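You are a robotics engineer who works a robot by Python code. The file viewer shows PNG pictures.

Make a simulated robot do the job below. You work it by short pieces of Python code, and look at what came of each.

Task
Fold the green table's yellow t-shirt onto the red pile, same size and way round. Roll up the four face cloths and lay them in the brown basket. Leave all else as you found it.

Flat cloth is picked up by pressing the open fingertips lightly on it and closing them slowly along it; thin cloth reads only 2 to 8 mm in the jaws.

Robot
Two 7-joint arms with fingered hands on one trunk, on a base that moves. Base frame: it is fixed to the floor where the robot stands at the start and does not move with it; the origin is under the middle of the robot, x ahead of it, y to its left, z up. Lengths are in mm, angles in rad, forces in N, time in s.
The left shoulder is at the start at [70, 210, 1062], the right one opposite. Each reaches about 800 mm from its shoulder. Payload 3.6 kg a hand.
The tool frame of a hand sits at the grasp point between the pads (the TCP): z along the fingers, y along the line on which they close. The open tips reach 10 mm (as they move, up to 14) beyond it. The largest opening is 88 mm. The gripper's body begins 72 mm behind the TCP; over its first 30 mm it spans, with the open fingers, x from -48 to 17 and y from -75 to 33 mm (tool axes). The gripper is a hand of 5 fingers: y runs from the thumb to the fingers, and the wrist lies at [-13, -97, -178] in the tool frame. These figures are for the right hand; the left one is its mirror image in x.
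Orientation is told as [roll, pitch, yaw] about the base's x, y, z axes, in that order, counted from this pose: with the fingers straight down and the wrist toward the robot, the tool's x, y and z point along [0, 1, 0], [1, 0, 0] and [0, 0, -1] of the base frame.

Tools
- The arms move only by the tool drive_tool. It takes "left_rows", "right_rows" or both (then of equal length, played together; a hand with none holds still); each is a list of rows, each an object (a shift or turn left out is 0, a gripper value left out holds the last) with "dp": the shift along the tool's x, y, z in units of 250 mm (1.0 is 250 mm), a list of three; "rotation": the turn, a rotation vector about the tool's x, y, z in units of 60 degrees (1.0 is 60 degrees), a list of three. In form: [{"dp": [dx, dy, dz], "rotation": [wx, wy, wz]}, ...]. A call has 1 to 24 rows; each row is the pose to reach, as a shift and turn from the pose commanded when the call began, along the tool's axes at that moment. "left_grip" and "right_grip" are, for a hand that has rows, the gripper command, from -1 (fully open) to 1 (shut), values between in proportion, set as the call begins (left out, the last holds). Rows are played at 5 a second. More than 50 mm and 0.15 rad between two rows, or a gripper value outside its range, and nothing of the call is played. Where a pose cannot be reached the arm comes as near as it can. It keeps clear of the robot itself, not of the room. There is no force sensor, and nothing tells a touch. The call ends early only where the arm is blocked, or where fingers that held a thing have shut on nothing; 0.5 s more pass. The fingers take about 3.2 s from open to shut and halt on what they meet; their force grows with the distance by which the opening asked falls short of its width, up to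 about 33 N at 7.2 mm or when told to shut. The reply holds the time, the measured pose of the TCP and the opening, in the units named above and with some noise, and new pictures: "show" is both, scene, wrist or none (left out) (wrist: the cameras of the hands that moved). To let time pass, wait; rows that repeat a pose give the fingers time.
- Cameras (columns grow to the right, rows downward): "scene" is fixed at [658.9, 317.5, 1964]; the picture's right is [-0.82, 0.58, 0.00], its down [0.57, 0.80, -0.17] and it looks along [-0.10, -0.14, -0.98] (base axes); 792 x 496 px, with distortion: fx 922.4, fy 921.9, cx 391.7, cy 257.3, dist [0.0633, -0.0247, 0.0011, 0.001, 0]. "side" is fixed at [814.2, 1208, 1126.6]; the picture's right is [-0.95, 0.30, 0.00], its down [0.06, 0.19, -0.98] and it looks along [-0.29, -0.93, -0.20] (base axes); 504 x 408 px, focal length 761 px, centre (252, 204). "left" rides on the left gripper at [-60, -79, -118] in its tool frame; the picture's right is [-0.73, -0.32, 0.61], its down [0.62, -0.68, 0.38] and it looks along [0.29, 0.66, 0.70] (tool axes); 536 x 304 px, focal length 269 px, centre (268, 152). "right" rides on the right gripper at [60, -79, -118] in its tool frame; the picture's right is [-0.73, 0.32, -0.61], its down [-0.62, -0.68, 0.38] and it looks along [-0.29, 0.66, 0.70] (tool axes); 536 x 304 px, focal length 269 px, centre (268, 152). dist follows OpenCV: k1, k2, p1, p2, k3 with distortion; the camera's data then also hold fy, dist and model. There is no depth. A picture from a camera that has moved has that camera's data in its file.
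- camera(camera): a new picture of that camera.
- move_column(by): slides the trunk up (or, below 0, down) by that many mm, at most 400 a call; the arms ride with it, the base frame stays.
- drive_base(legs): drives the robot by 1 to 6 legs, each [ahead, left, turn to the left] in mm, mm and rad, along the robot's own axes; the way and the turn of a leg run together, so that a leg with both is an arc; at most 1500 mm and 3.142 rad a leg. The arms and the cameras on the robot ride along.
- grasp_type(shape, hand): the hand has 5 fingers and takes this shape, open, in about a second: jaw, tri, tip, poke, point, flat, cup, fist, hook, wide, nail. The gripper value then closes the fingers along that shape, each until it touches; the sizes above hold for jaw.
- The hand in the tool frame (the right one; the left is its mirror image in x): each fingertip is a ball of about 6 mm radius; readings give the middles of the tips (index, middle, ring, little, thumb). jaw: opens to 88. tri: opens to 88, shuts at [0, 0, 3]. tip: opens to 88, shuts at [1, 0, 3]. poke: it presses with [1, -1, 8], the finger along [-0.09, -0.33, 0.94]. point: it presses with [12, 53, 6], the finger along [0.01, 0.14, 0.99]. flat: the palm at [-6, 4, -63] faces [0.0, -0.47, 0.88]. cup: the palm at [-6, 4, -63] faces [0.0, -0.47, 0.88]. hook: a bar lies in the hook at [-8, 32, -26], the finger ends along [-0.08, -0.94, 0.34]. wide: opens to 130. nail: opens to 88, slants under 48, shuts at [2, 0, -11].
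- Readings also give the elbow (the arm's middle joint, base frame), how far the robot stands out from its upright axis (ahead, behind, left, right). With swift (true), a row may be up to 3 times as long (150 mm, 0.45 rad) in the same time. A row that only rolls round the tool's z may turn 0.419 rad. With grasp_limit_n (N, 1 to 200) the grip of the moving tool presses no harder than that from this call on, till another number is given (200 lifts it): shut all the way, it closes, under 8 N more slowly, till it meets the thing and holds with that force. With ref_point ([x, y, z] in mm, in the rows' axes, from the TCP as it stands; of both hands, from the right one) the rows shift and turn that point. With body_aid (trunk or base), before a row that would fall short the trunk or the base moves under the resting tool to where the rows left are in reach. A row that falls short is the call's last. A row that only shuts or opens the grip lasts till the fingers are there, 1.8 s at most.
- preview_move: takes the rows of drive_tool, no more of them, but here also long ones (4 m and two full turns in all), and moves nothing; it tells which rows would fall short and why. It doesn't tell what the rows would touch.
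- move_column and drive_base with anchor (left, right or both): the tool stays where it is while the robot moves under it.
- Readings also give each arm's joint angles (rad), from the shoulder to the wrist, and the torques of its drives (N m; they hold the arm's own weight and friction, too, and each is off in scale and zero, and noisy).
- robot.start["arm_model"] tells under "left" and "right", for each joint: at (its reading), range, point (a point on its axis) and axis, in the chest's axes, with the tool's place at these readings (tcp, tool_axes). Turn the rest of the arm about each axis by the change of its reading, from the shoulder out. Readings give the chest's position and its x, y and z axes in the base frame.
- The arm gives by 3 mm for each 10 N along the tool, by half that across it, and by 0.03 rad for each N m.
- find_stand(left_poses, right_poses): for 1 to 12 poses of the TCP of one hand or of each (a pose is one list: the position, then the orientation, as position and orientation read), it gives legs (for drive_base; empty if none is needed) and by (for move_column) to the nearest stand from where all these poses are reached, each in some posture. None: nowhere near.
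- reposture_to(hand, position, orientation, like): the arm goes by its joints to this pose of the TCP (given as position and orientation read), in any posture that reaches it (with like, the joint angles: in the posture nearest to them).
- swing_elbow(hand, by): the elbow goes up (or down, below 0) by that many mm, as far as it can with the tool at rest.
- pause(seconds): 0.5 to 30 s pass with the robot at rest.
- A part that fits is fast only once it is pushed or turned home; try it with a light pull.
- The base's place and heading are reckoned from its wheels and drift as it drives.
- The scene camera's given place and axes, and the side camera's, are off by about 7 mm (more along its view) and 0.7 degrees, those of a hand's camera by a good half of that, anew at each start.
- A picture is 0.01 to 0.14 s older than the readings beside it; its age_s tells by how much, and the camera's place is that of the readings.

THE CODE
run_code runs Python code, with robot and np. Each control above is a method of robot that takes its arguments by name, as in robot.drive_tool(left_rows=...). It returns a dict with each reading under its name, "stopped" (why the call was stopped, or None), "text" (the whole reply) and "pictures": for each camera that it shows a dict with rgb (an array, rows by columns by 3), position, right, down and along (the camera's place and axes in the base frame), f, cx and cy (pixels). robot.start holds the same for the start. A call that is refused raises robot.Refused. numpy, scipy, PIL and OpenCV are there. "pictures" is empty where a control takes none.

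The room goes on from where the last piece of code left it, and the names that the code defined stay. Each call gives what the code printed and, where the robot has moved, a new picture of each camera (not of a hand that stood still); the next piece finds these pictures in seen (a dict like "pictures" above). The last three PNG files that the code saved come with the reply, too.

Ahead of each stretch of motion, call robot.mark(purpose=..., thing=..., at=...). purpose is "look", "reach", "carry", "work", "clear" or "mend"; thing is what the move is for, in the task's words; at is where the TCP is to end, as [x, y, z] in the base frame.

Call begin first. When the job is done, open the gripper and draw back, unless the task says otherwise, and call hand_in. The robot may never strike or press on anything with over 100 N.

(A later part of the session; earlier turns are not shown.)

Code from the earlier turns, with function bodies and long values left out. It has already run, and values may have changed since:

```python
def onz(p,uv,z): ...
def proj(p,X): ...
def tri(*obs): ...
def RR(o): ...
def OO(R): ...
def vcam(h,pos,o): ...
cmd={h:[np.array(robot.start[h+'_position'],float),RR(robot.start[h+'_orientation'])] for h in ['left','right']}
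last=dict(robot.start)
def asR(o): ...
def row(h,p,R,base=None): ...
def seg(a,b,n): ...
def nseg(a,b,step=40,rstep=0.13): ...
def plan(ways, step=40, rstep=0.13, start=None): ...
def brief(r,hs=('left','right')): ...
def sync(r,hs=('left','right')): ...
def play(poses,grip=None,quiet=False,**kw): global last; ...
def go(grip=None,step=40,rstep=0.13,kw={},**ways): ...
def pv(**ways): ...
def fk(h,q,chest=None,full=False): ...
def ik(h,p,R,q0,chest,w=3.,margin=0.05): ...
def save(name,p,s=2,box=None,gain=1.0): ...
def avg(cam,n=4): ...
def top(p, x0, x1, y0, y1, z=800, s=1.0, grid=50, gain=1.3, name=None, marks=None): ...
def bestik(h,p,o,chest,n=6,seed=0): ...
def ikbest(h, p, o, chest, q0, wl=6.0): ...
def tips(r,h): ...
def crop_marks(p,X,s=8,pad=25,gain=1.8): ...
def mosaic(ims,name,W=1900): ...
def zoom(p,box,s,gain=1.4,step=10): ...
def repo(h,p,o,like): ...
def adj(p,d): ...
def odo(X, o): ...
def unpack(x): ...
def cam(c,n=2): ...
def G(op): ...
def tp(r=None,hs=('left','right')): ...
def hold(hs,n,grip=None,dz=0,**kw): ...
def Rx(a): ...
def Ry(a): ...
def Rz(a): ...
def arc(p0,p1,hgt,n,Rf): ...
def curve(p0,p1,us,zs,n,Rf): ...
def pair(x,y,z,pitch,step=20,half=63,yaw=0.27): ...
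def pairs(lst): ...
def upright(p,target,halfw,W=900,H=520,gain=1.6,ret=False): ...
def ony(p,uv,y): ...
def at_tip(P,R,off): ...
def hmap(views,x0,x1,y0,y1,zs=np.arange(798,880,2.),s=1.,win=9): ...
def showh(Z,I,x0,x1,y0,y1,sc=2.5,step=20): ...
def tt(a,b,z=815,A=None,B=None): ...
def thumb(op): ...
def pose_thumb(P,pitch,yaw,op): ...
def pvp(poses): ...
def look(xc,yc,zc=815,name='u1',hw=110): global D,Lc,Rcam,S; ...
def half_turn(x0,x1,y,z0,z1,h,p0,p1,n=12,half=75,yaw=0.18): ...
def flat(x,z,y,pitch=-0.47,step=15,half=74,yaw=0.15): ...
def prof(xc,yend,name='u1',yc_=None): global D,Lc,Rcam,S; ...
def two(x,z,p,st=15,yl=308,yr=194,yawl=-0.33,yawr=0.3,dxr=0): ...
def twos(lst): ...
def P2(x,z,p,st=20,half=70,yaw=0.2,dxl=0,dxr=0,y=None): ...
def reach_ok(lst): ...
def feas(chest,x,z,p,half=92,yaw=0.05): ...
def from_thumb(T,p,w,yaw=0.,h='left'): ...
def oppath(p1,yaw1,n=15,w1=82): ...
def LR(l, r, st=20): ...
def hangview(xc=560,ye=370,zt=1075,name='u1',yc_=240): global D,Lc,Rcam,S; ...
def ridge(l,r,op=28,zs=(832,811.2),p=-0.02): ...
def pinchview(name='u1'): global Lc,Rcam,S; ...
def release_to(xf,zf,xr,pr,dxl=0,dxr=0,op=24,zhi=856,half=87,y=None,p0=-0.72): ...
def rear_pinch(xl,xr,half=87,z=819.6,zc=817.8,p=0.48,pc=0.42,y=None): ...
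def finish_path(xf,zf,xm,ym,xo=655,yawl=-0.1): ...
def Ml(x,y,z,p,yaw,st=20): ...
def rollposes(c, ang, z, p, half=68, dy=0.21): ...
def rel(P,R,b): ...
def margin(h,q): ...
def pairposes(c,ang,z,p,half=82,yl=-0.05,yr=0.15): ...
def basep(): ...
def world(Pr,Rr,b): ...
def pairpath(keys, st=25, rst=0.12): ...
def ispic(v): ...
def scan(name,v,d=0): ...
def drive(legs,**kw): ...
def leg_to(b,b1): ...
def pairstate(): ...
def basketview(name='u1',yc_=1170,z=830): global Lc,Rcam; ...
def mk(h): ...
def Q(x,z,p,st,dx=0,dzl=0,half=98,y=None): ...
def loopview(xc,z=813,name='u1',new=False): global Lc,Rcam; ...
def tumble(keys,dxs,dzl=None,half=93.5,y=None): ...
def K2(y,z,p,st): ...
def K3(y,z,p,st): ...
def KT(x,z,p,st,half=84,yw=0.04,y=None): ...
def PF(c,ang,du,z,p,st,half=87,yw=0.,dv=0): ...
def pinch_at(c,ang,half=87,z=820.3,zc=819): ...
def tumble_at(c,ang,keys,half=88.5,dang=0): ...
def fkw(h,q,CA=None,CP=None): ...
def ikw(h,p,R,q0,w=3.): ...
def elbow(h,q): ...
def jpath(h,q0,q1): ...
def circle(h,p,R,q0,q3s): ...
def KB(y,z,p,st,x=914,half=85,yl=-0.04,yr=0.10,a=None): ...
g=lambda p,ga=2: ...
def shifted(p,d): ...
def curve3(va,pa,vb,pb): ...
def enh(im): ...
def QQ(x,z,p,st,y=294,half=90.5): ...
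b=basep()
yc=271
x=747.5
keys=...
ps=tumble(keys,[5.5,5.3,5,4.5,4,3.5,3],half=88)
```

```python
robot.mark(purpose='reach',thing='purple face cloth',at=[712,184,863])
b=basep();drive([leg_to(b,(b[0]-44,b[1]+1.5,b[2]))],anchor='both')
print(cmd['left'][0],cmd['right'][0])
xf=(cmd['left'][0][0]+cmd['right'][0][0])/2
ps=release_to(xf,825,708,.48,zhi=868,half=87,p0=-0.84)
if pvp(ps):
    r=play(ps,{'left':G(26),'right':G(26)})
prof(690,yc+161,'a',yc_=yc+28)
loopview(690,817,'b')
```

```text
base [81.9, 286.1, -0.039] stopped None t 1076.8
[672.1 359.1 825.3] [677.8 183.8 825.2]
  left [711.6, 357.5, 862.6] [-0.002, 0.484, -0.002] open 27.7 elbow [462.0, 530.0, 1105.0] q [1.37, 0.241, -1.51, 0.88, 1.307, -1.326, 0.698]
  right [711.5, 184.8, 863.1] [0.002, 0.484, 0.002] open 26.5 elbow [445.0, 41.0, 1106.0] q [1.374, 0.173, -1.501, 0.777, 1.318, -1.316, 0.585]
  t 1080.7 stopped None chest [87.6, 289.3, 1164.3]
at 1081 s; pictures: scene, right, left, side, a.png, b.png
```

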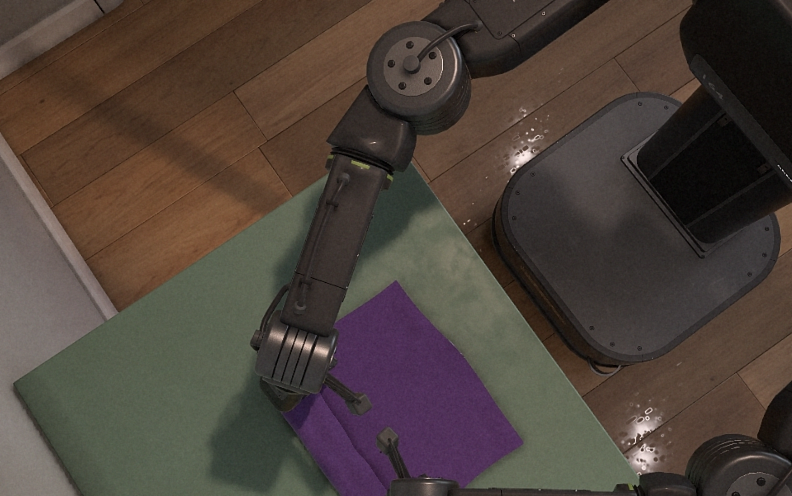

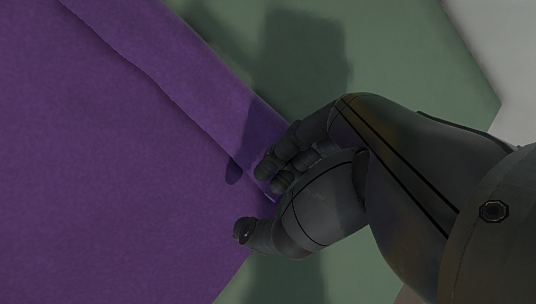

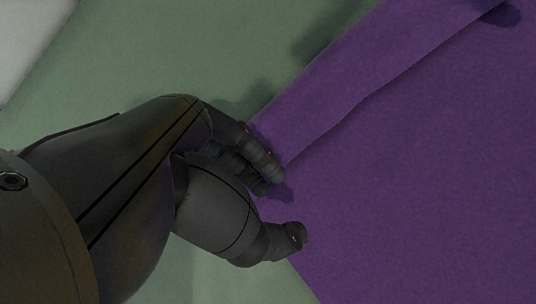

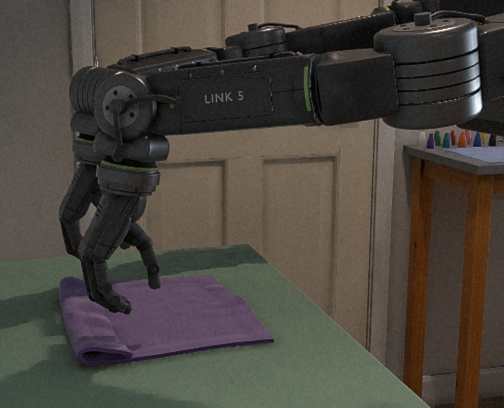

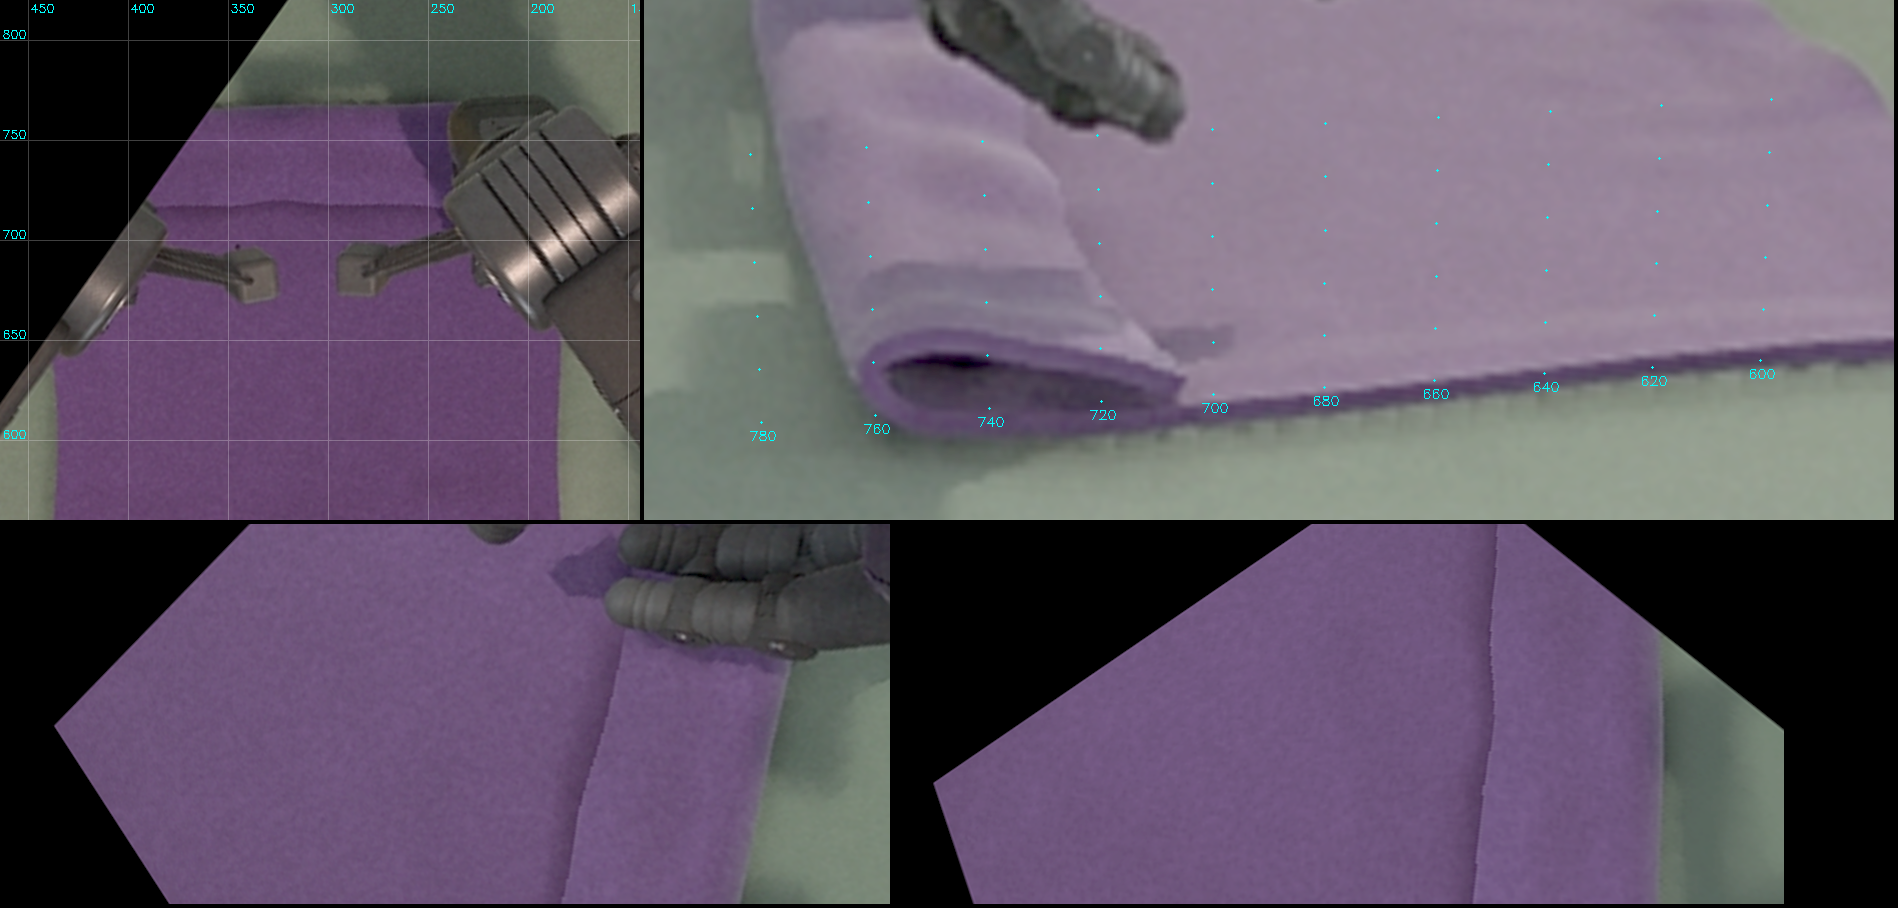

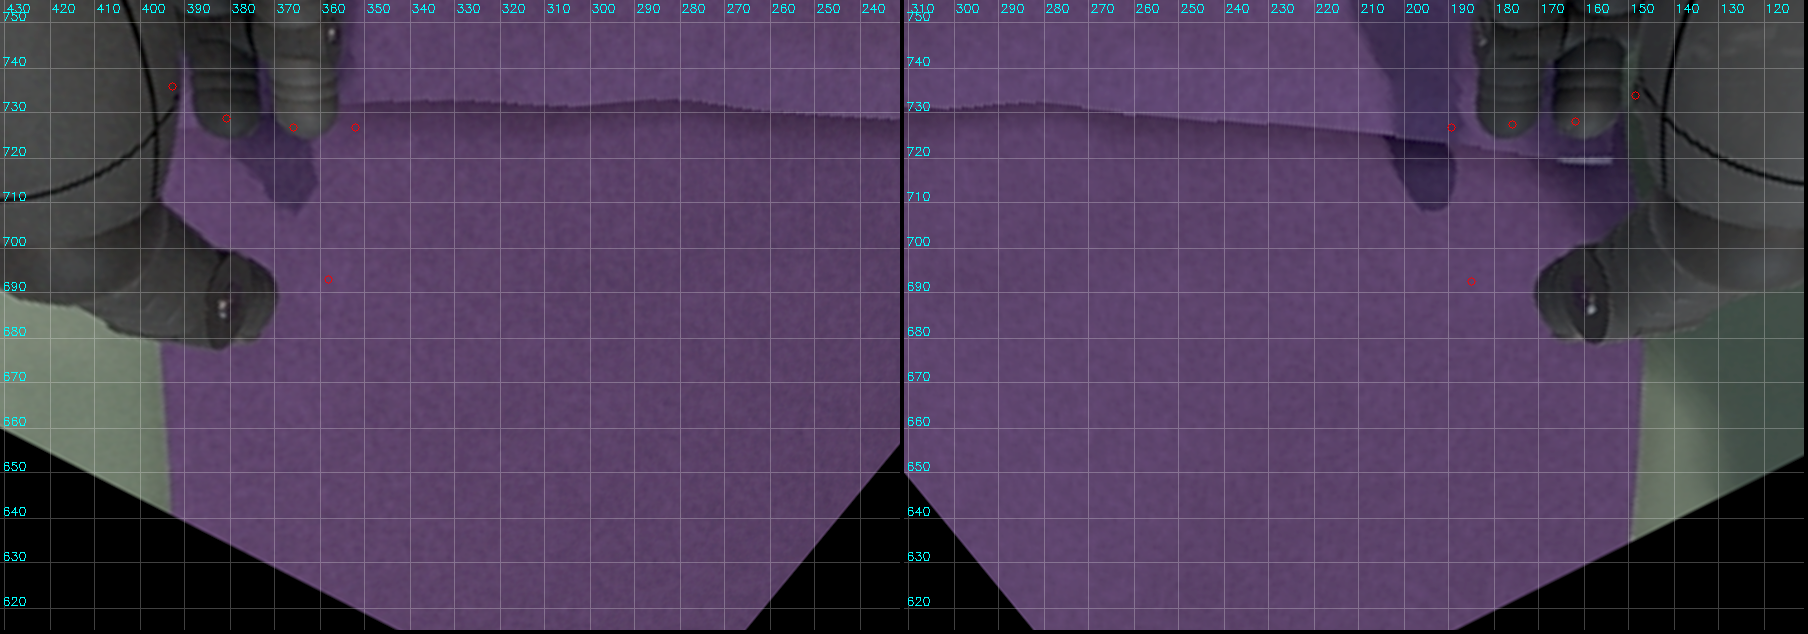

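```python
robot.mark(purpose='mend',thing='purple face cloth',at=[773,184,863])
b=basep();drive([leg_to(b,(b[0]+60,b[1]-1,b[2]))])
print(cmd['left'][0],cmd['right'][0])
loopview(755,813,'b',new=True)
```

```text
base [148.4, 287.8, -0.037] stopped None t 1082.4
[771.5 357.3 863.4] [771.6 183.5 863.6]
at 1082 s; pictures: scene, right, left, side, b.png
```

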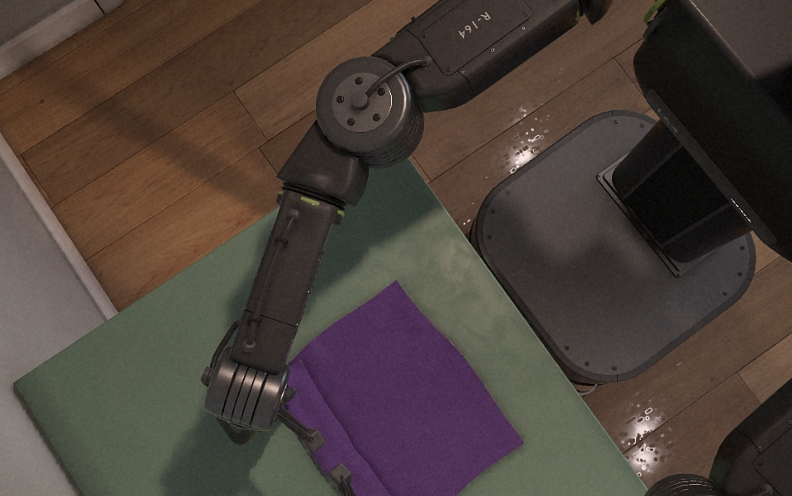

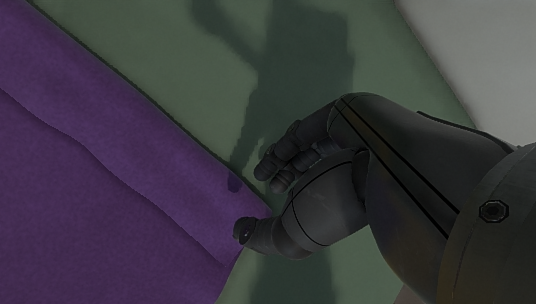

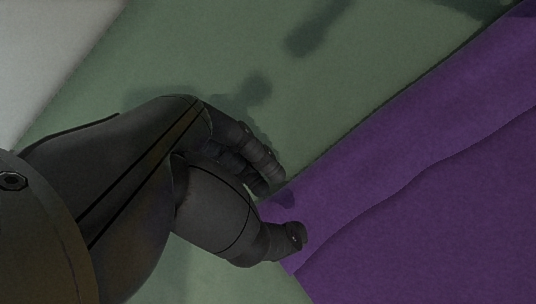

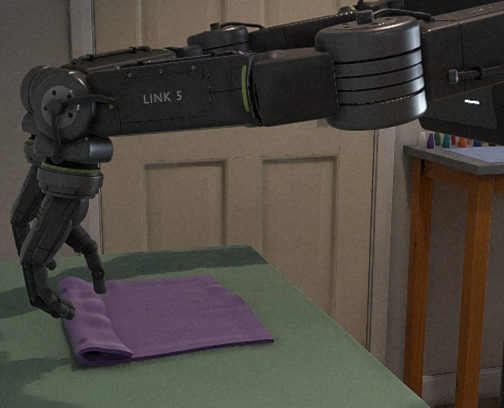

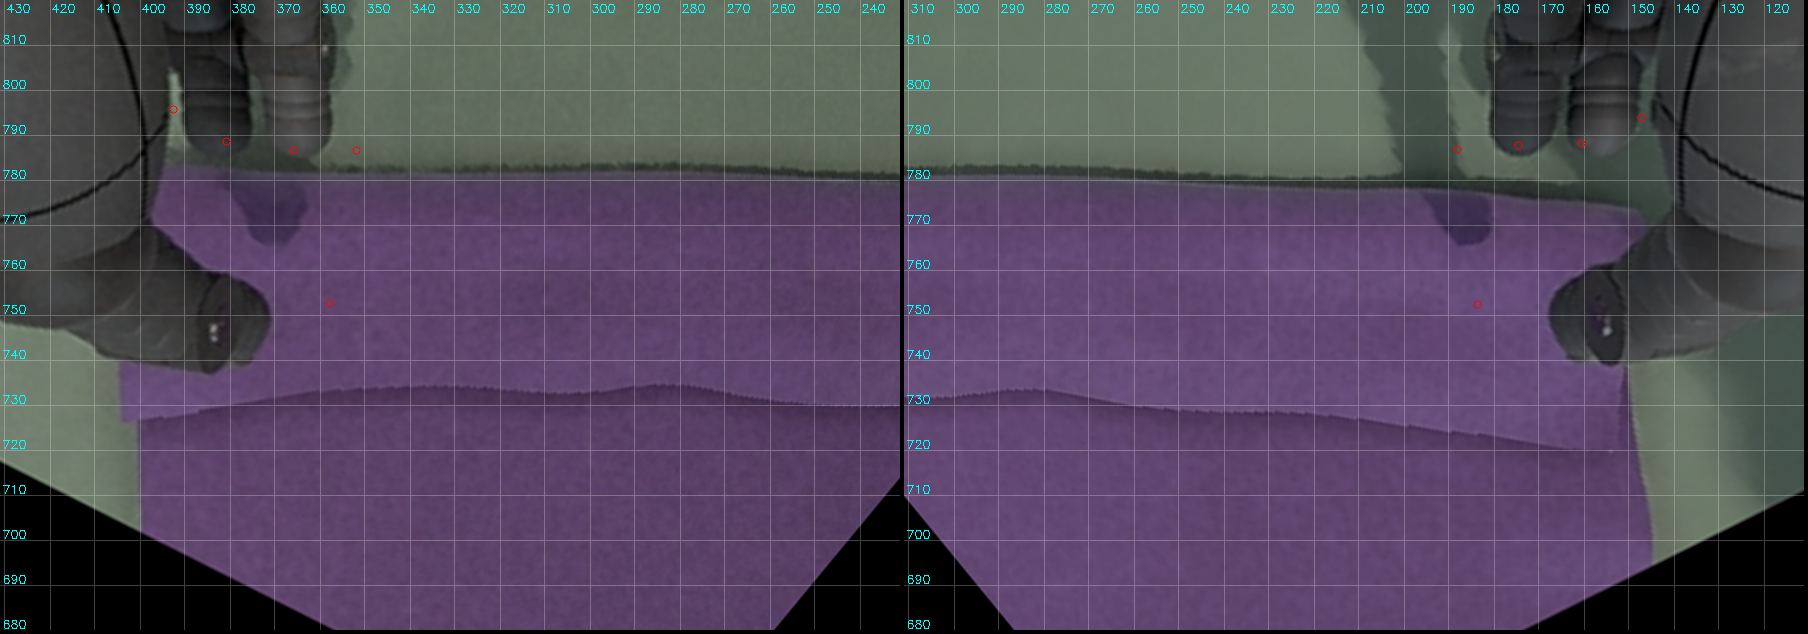

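```python
yc=274
robot.mark(purpose='work',thing='purple face cloth',at=[686,186,825])
r=rear_pinch(776,772,half=87,z=819,zc=817)
tl=[tips(last,h) for h in ('left','right')]
print(tl)
```

```text
left [775.2, 361.3, 817.6] [-0.002, 0.422, -0.002] open 0.0 elbow [518.0, 531.0, 1089.0] q [1.323, 0.246, -1.599, 0.874, 1.286, -1.176, 0.731]
  right [772.4, 187.0, 816.5] [-0.003, 0.421, -0.002] open 0.0 elbow [500.0, 41.0, 1082.0] q [1.293, 0.169, -1.524, 0.782, 1.239, -1.192, 0.627]
  t 1086.4 stopped None chest [147.7, 288.3, 1164.6]
   left tool tips [[-6.7, 6.2, 4.7], [10.0, 3.7, 4.3], [22.9, -1.1, 1.7], [36.6, 1.1, -9.5], [0.2, -9.0, 4.5]] 
      z bottoms [804.8 806.1 810.5 819.7 811.2] tq [16.69, 1.06, 3.57, -0.4, -0.13, -0.03, -0.12]
   right tool tips [[5.6, 4.5, 3.8], [-8.4, 1.6, 5.1], [-22.4, -0.4, 0.9], [-36.3, -0.3, -10.1], [0.6, -11.7, 4.1]] 
      z bottoms [805.2 805.2 809.9 819.9 811.5] tq [14.31, 0.7, 3.3, 1.08, -0.18, -0.06, 0.03]
[array([[778.92, 354.58, 810.79],
       [776.83, 371.29, 812.14],
       [773.53, 384.2 , 816.46],
       [780.14, 397.91, 825.75],
       [765.15, 361.51, 817.18]]), array([[774.96, 192.58, 811.18],
       [771.77, 178.59, 811.21],
       [771.65, 164.6 , 815.9 ],
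       [776.23, 150.72, 825.94],
       [760.05, 187.61, 817.54]])]
at 1087 s; pictures: scene, right, left, side
```

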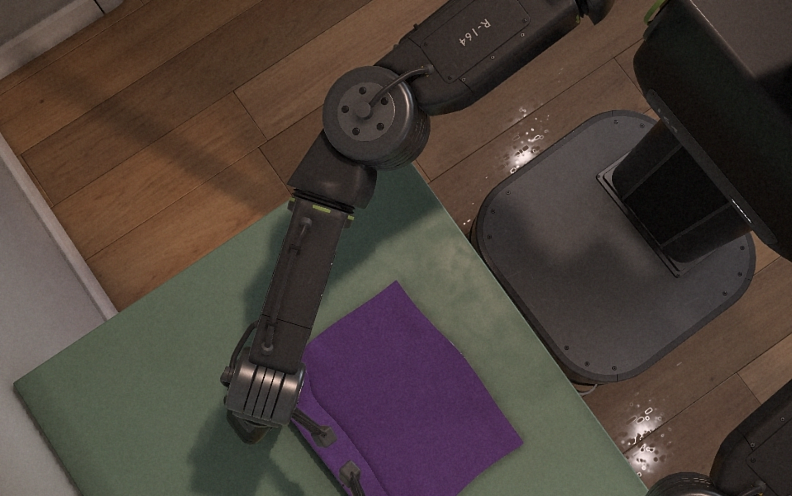

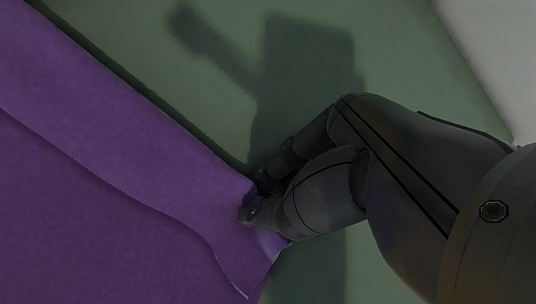

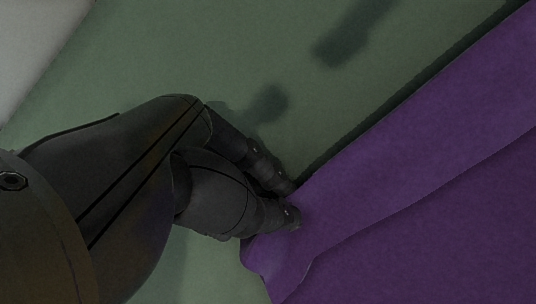

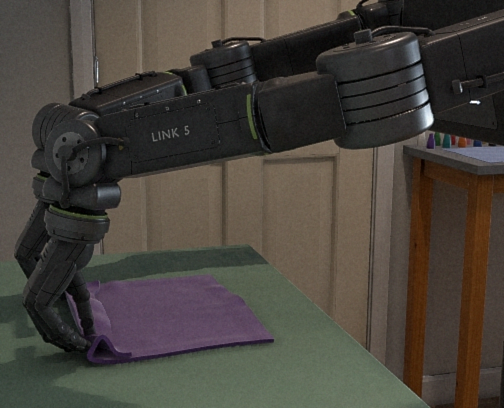

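```python
x=774
keys=[(x+1,829,.15,12),(x-7,843,-.27,12),(x-24,853,-.7,12),(x-44,853,-.83,11),(x-60,846,-.84,11),(x-75,836,-.83,10),(x-87,824,-.8,8)]
ps=tumble(keys,[-2,-2,-2,-2,-2,-2,-2],half=88)
if pvp(ps):
    r=play(ps); tp()
prof(700,yc+158,'a',yc_=yc+25)
```

```text
left [688.2, 361.9, 823.9] [-0.005, -0.801, 0.005] open 0.0 elbow [418.0, 641.0, 977.0] q [0.799, 0.613, -1.613, 1.831, -0.689, -1.356, 1.827]
  right [684.3, 185.7, 824.3] [-0.004, -0.801, 0.003] open 0.0 elbow [378.0, -84.0, 965.0] q [0.726, 0.614, -1.511, 1.822, -0.738, -1.225, 1.768]
  t 1091.7 stopped None chest [146.0, 288.2, 1164.1]
   left tool tips [[-5.3, 6.0, 5.1], [10.0, 3.1, 4.2], [23.2, -1.9, 1.0], [36.6, 1.1, -9.5], [-0.5, -4.5, 3.5]] 
      z bottoms [818.7 817.2 815.8 825.2 812.2] tq [9.79, 2.75, 3.91, 1.93, -0.63, -0.29, -0.05]
   right tool tips [[6.0, 6.9, 5.1], [-10.1, 3.0, 4.1], [-23.0, -1.6, -0.4], [-36.3, -0.3, -10.1], [1.8, -6.5, 2.5]] 
      z bottoms [819.7 817.6 817.5 825.2 811.9] tq [9.21, 1.63, 4.2, 3.02, -0.59, -0.31, -0.05]
at 1092 s; pictures: scene, right, left, side, a.png
```

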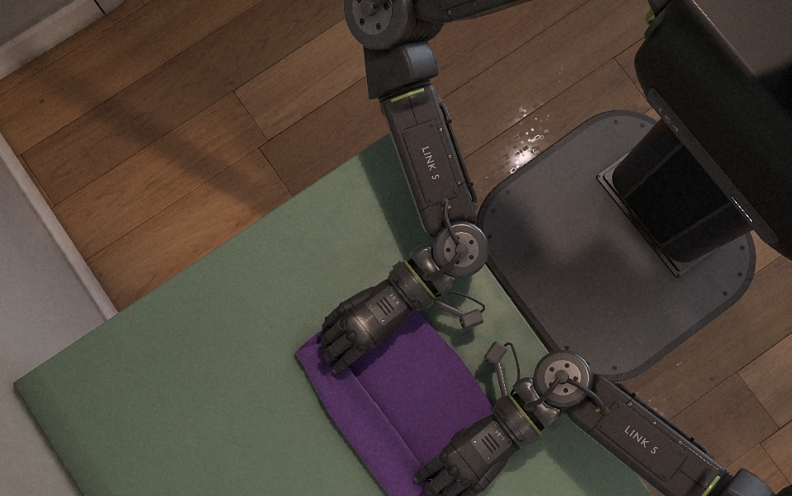

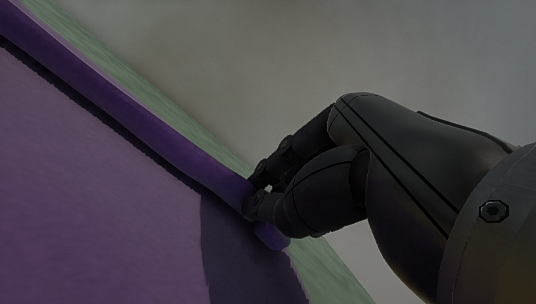

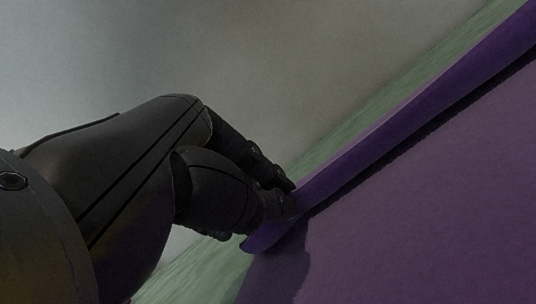

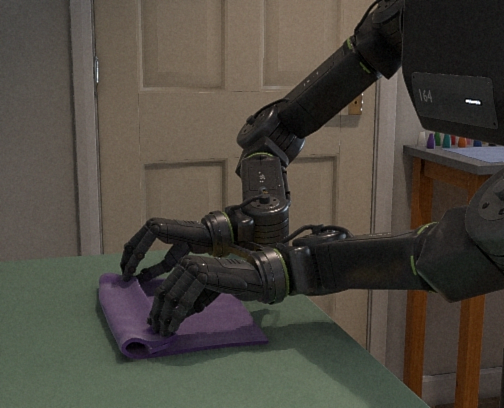

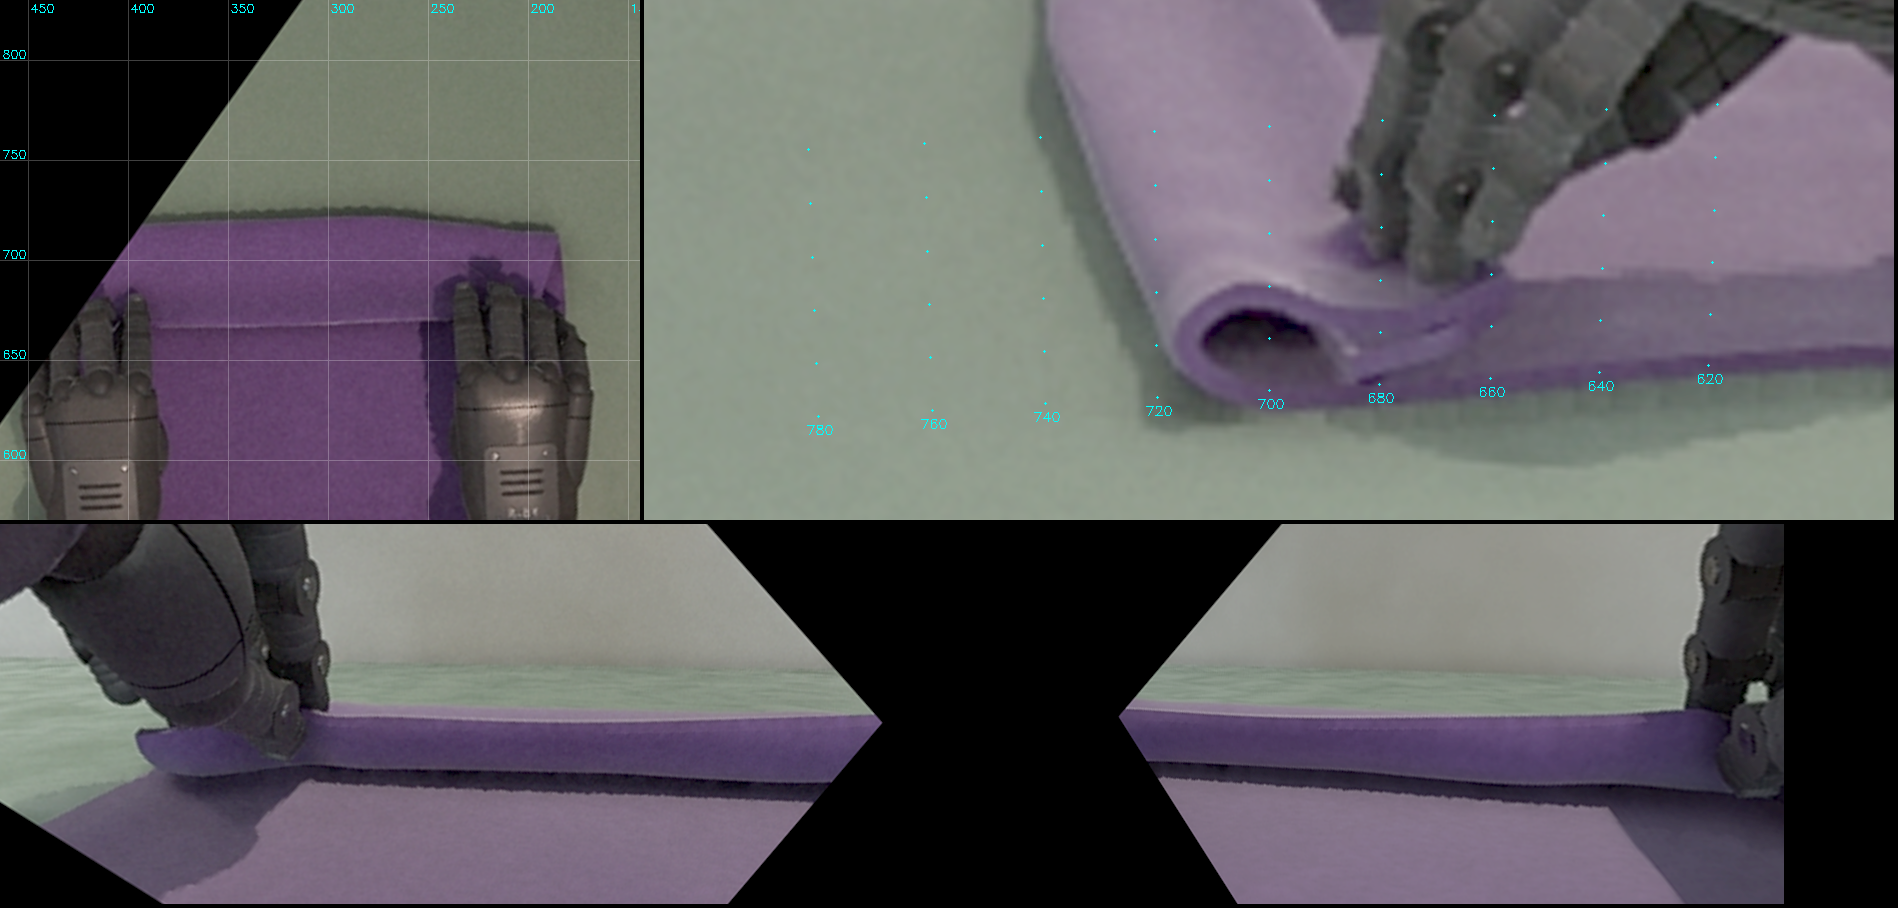

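```python
robot.mark(purpose='reach',thing='purple face cloth',at=[731,187,863])
b=basep();drive([leg_to(b,(b[0]-46,b[1]+1.5,b[2]))],anchor='both')
print(cmd['left'][0],cmd['right'][0])
xf=(cmd['left'][0][0]+cmd['right'][0][0])/2
ps=release_to(xf,824,728,.48,zhi=868,half=87,p0=-0.8)
if pvp(ps):
    r=play(ps,{'left':G(26),'right':G(26)})
prof(700,yc+158,'a',yc_=yc+25)
loopview(710,817,'b')
```

```text
base [95.5, 292.8, -0.04] stopped None t 1093.6
[687.1 362.2 824.2] [683.5 186.4 824.2]
  left [731.6, 360.5, 863.1] [-0.002, 0.483, -0.002] open 27.7 elbow [476.0, 523.0, 1107.0] q [1.377, 0.216, -1.517, 0.817, 1.323, -1.318, 0.661]
  right [731.8, 187.3, 863.4] [0.0, 0.482, 0.003] open 27.7 elbow [459.0, 55.0, 1103.0] q [1.358, 0.129, -1.438, 0.693, 1.271, -1.33, 0.534]
  t 1097.3 stopped None chest [101.0, 289.8, 1164.1]
at 1097 s; pictures: scene, right, left, side, a.png, b.png
```

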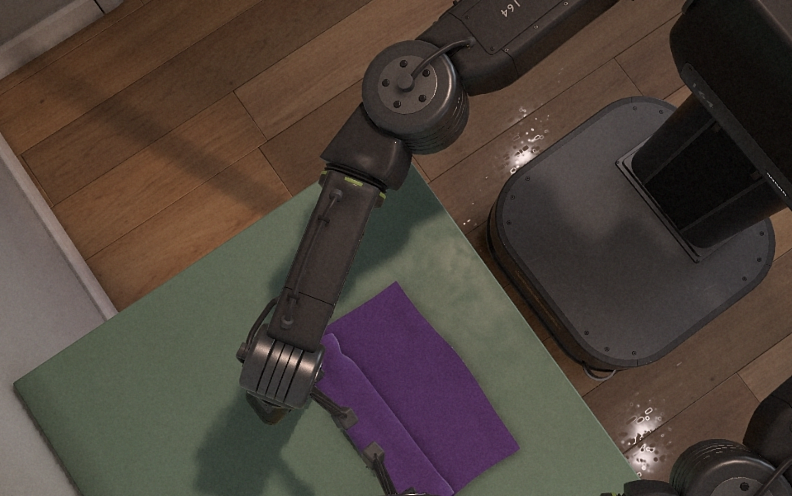

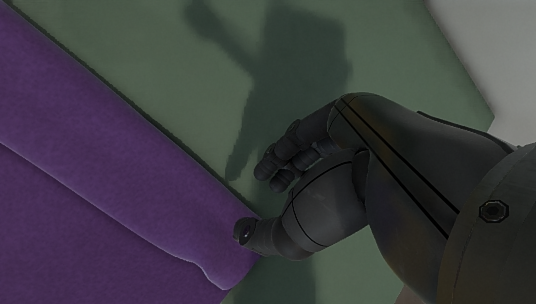

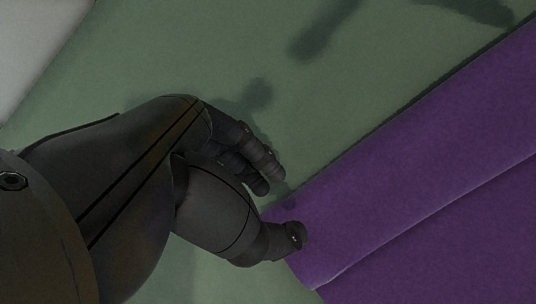

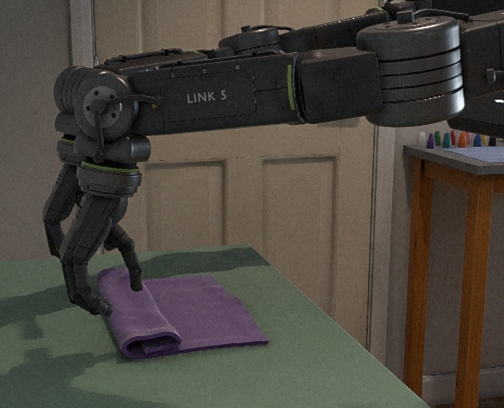

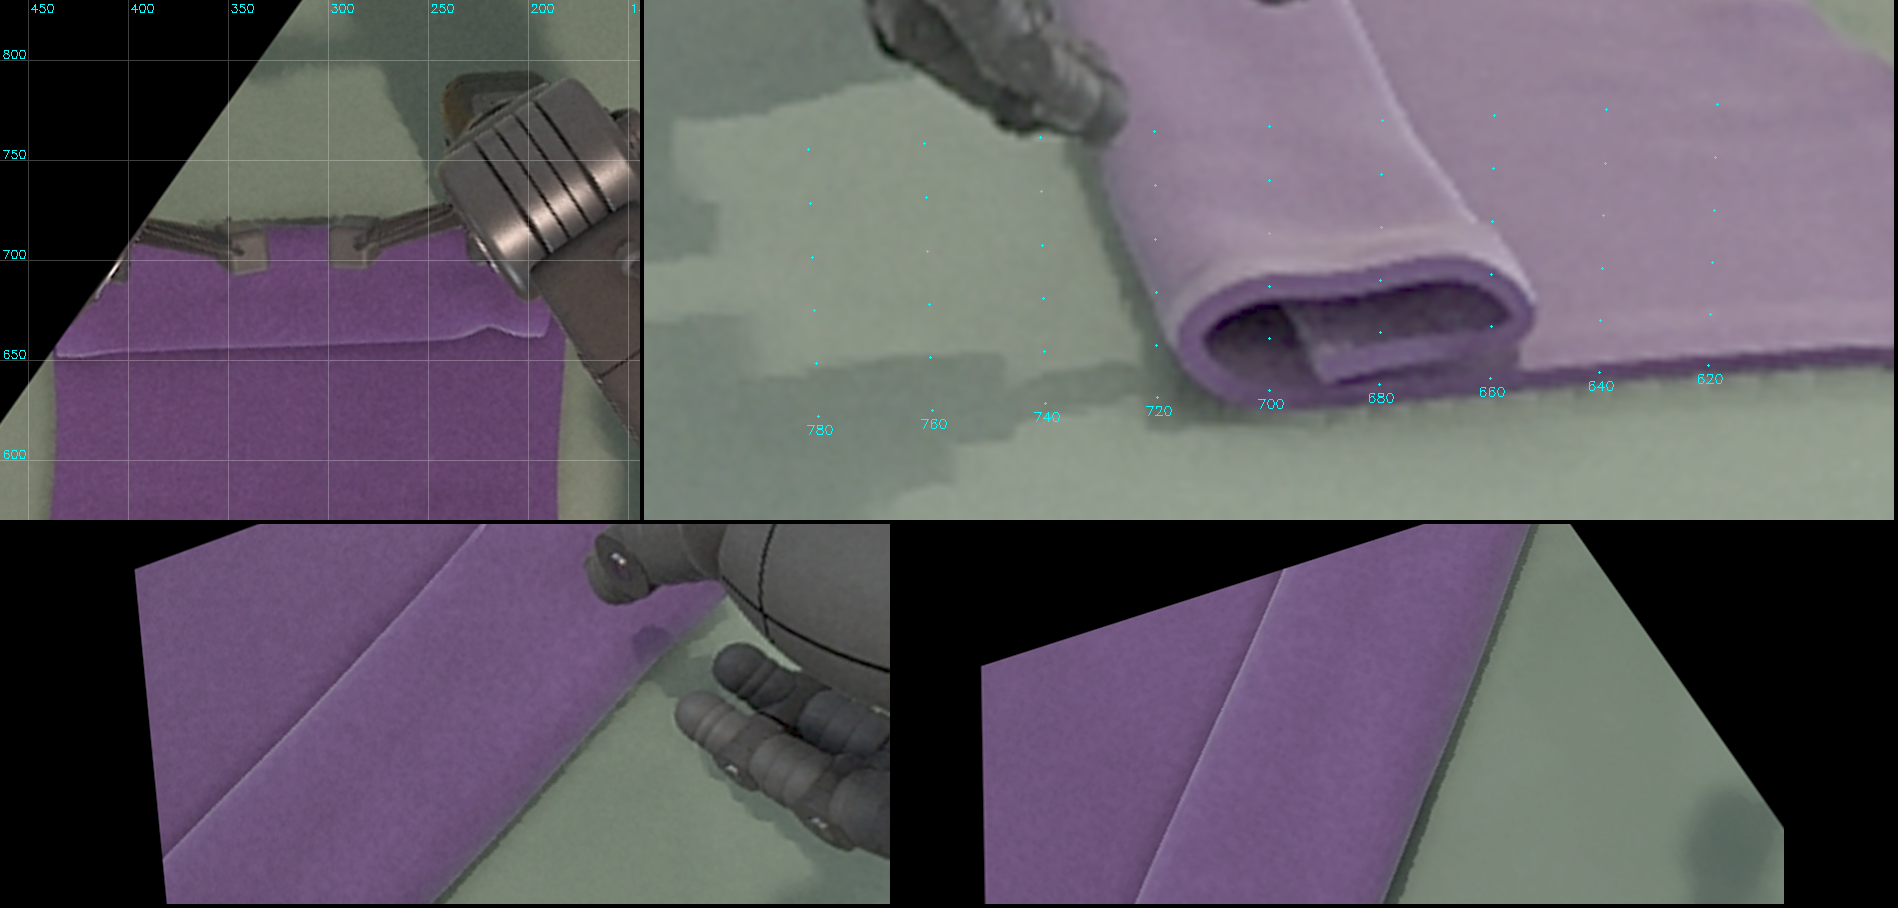

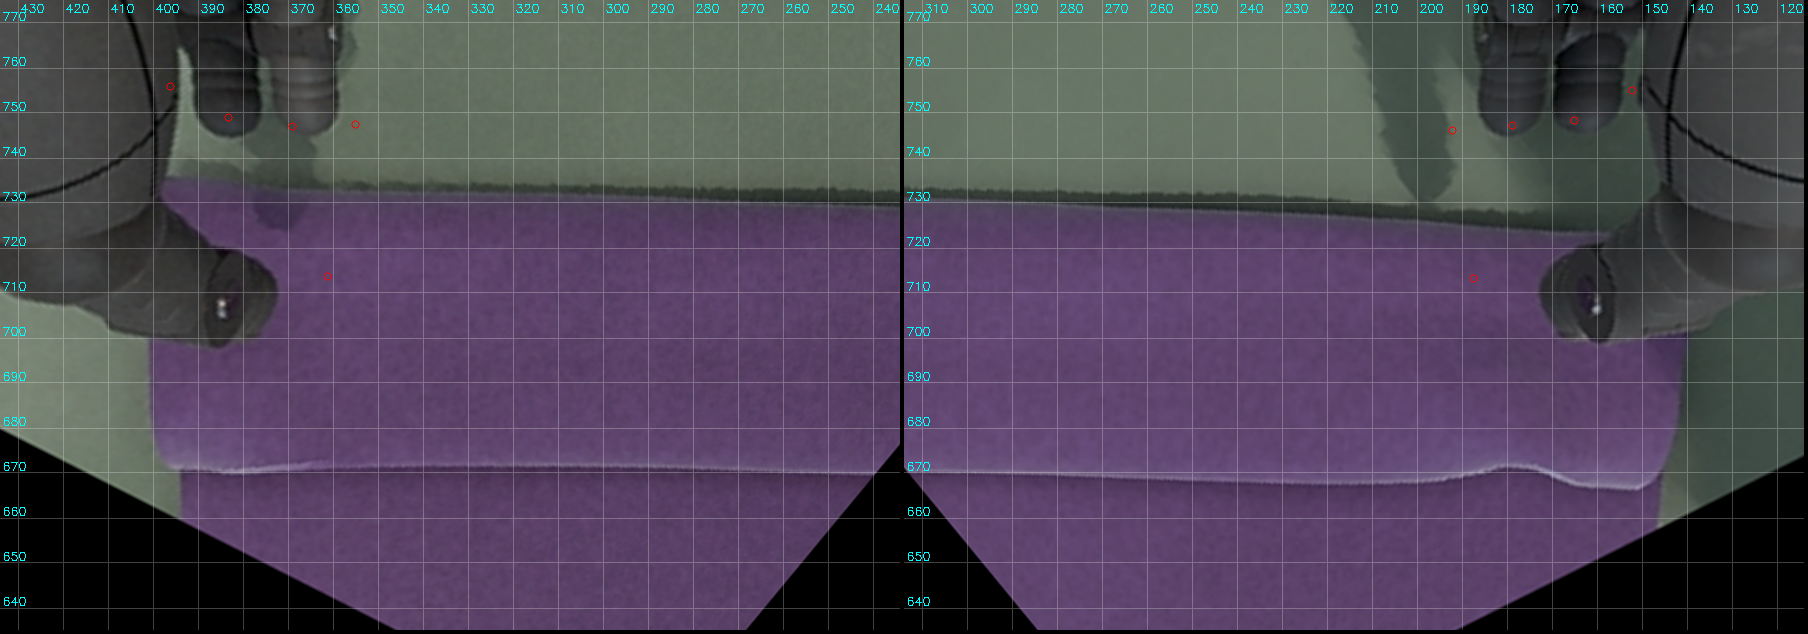

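```python
robot.mark(purpose='work',thing='purple face cloth',at=[630,186,827])
r=rear_pinch(726,719.5,half=87,z=819,zc=817)
def tooltips(h): return (tips(last,h)-np.array(cmd[h][0]))@cmd[h][1]
ok=all(tooltips(h)[4,1]<-6 for h in ('left','right')); print(ok)
if ok:
    x=722.7
    keys=[(x+1,829,.15,12),(x-7,844,-.27,12),(x-24,855,-.68,12),(x-45,857,-.8,11),(x-62,850,-.81,11),(x-78,839,-.8,10),(x-91,827,-.78,8)]
    ps=tumble(keys,[-3.2,-3,-2.8,-2.5,-2.2,-2,-2],half=88)
    if pvp(ps):
        r=play(ps); tp()
prof(660,yc+158,'a',yc_=yc+25)
```

```text
left [726.4, 360.7, 817.8] [0.004, 0.417, 0.002] open 0.0 elbow [471.0, 534.0, 1090.0] q [1.328, 0.25, -1.611, 0.895, 1.285, -1.175, 0.752]
  right [720.0, 187.1, 817.2] [0.0, 0.421, 0.002] open 0.0 elbow [450.0, 33.0, 1076.0] q [1.267, 0.202, -1.463, 0.848, 1.178, -1.223, 0.646]
  t 1101.1 stopped None chest [100.8, 289.8, 1164.1]
   left tool tips [[-5.7, 4.3, 4.0], [10.3, 1.8, 5.4], [23.1, 3.1, -0.1], [36.0, 1.0, -10.3], [0.2, -9.7, 4.3]] 
      z bottoms [806.4 806.2 810.7 820.9 811.8] tq [16.57, 0.5, 3.93, -0.04, -0.13, 0.05, -0.07]
   right tool tips [[5.6, 3.8, 4.2], [-10.0, 3.2, 5.2], [-22.5, -0.7, 0.5], [-36.5, 0.6, -9.4], [1.6, -11.8, 3.8]] 
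      z bottoms [805.8 805.1 811.  819.5 812.6] tq [14.25, 0.32, 3.63, 1.2, -0.07, 0.08, -0.02]
True
  left [633.7, 361.9, 826.7] [-0.003, -0.782, 0.002] open 0.0 elbow [374.0, 644.0, 981.0] q [0.824, 0.618, -1.642, 1.868, -0.656, -1.384, 1.819]
  right [630.1, 186.2, 826.8] [0.0, -0.782, -0.002] open 0.0 elbow [326.0, -87.0, 964.0] q [0.709, 0.63, -1.491, 1.862, -0.717, -1.232, 1.735]
  t 1106.1 stopped None chest [98.9, 289.8, 1164.0]
   left tool tips [[-6.2, 6.6, 4.8], [10.3, 1.8, 5.4], [22.5, -0.9, 0.3], [35.7, 0.0, -10.0], [-1.7, -4.4, 2.1]] 
      z bottoms [822.  818.1 819.8 827.7 816.1] tq [10.27, 1.45, 4.09, 2.07, -0.65, -0.08, 0.0]
   right tool tips [[5.1, 4.6, 4.0], [-10.2, 2.4, 4.2], [-22.8, -2.1, 0.8], [-36.2, 0.2, -10.5], [0.2, -5.1, 2.5]] 
      z bottoms [821.2 819.5 818.8 828.4 815.4] tq [9.02, 1.16, 4.01, 3.1, -0.64, -0.07, -0.03]
at 1106 s; pictures: scene, right, left, side, a.png
```

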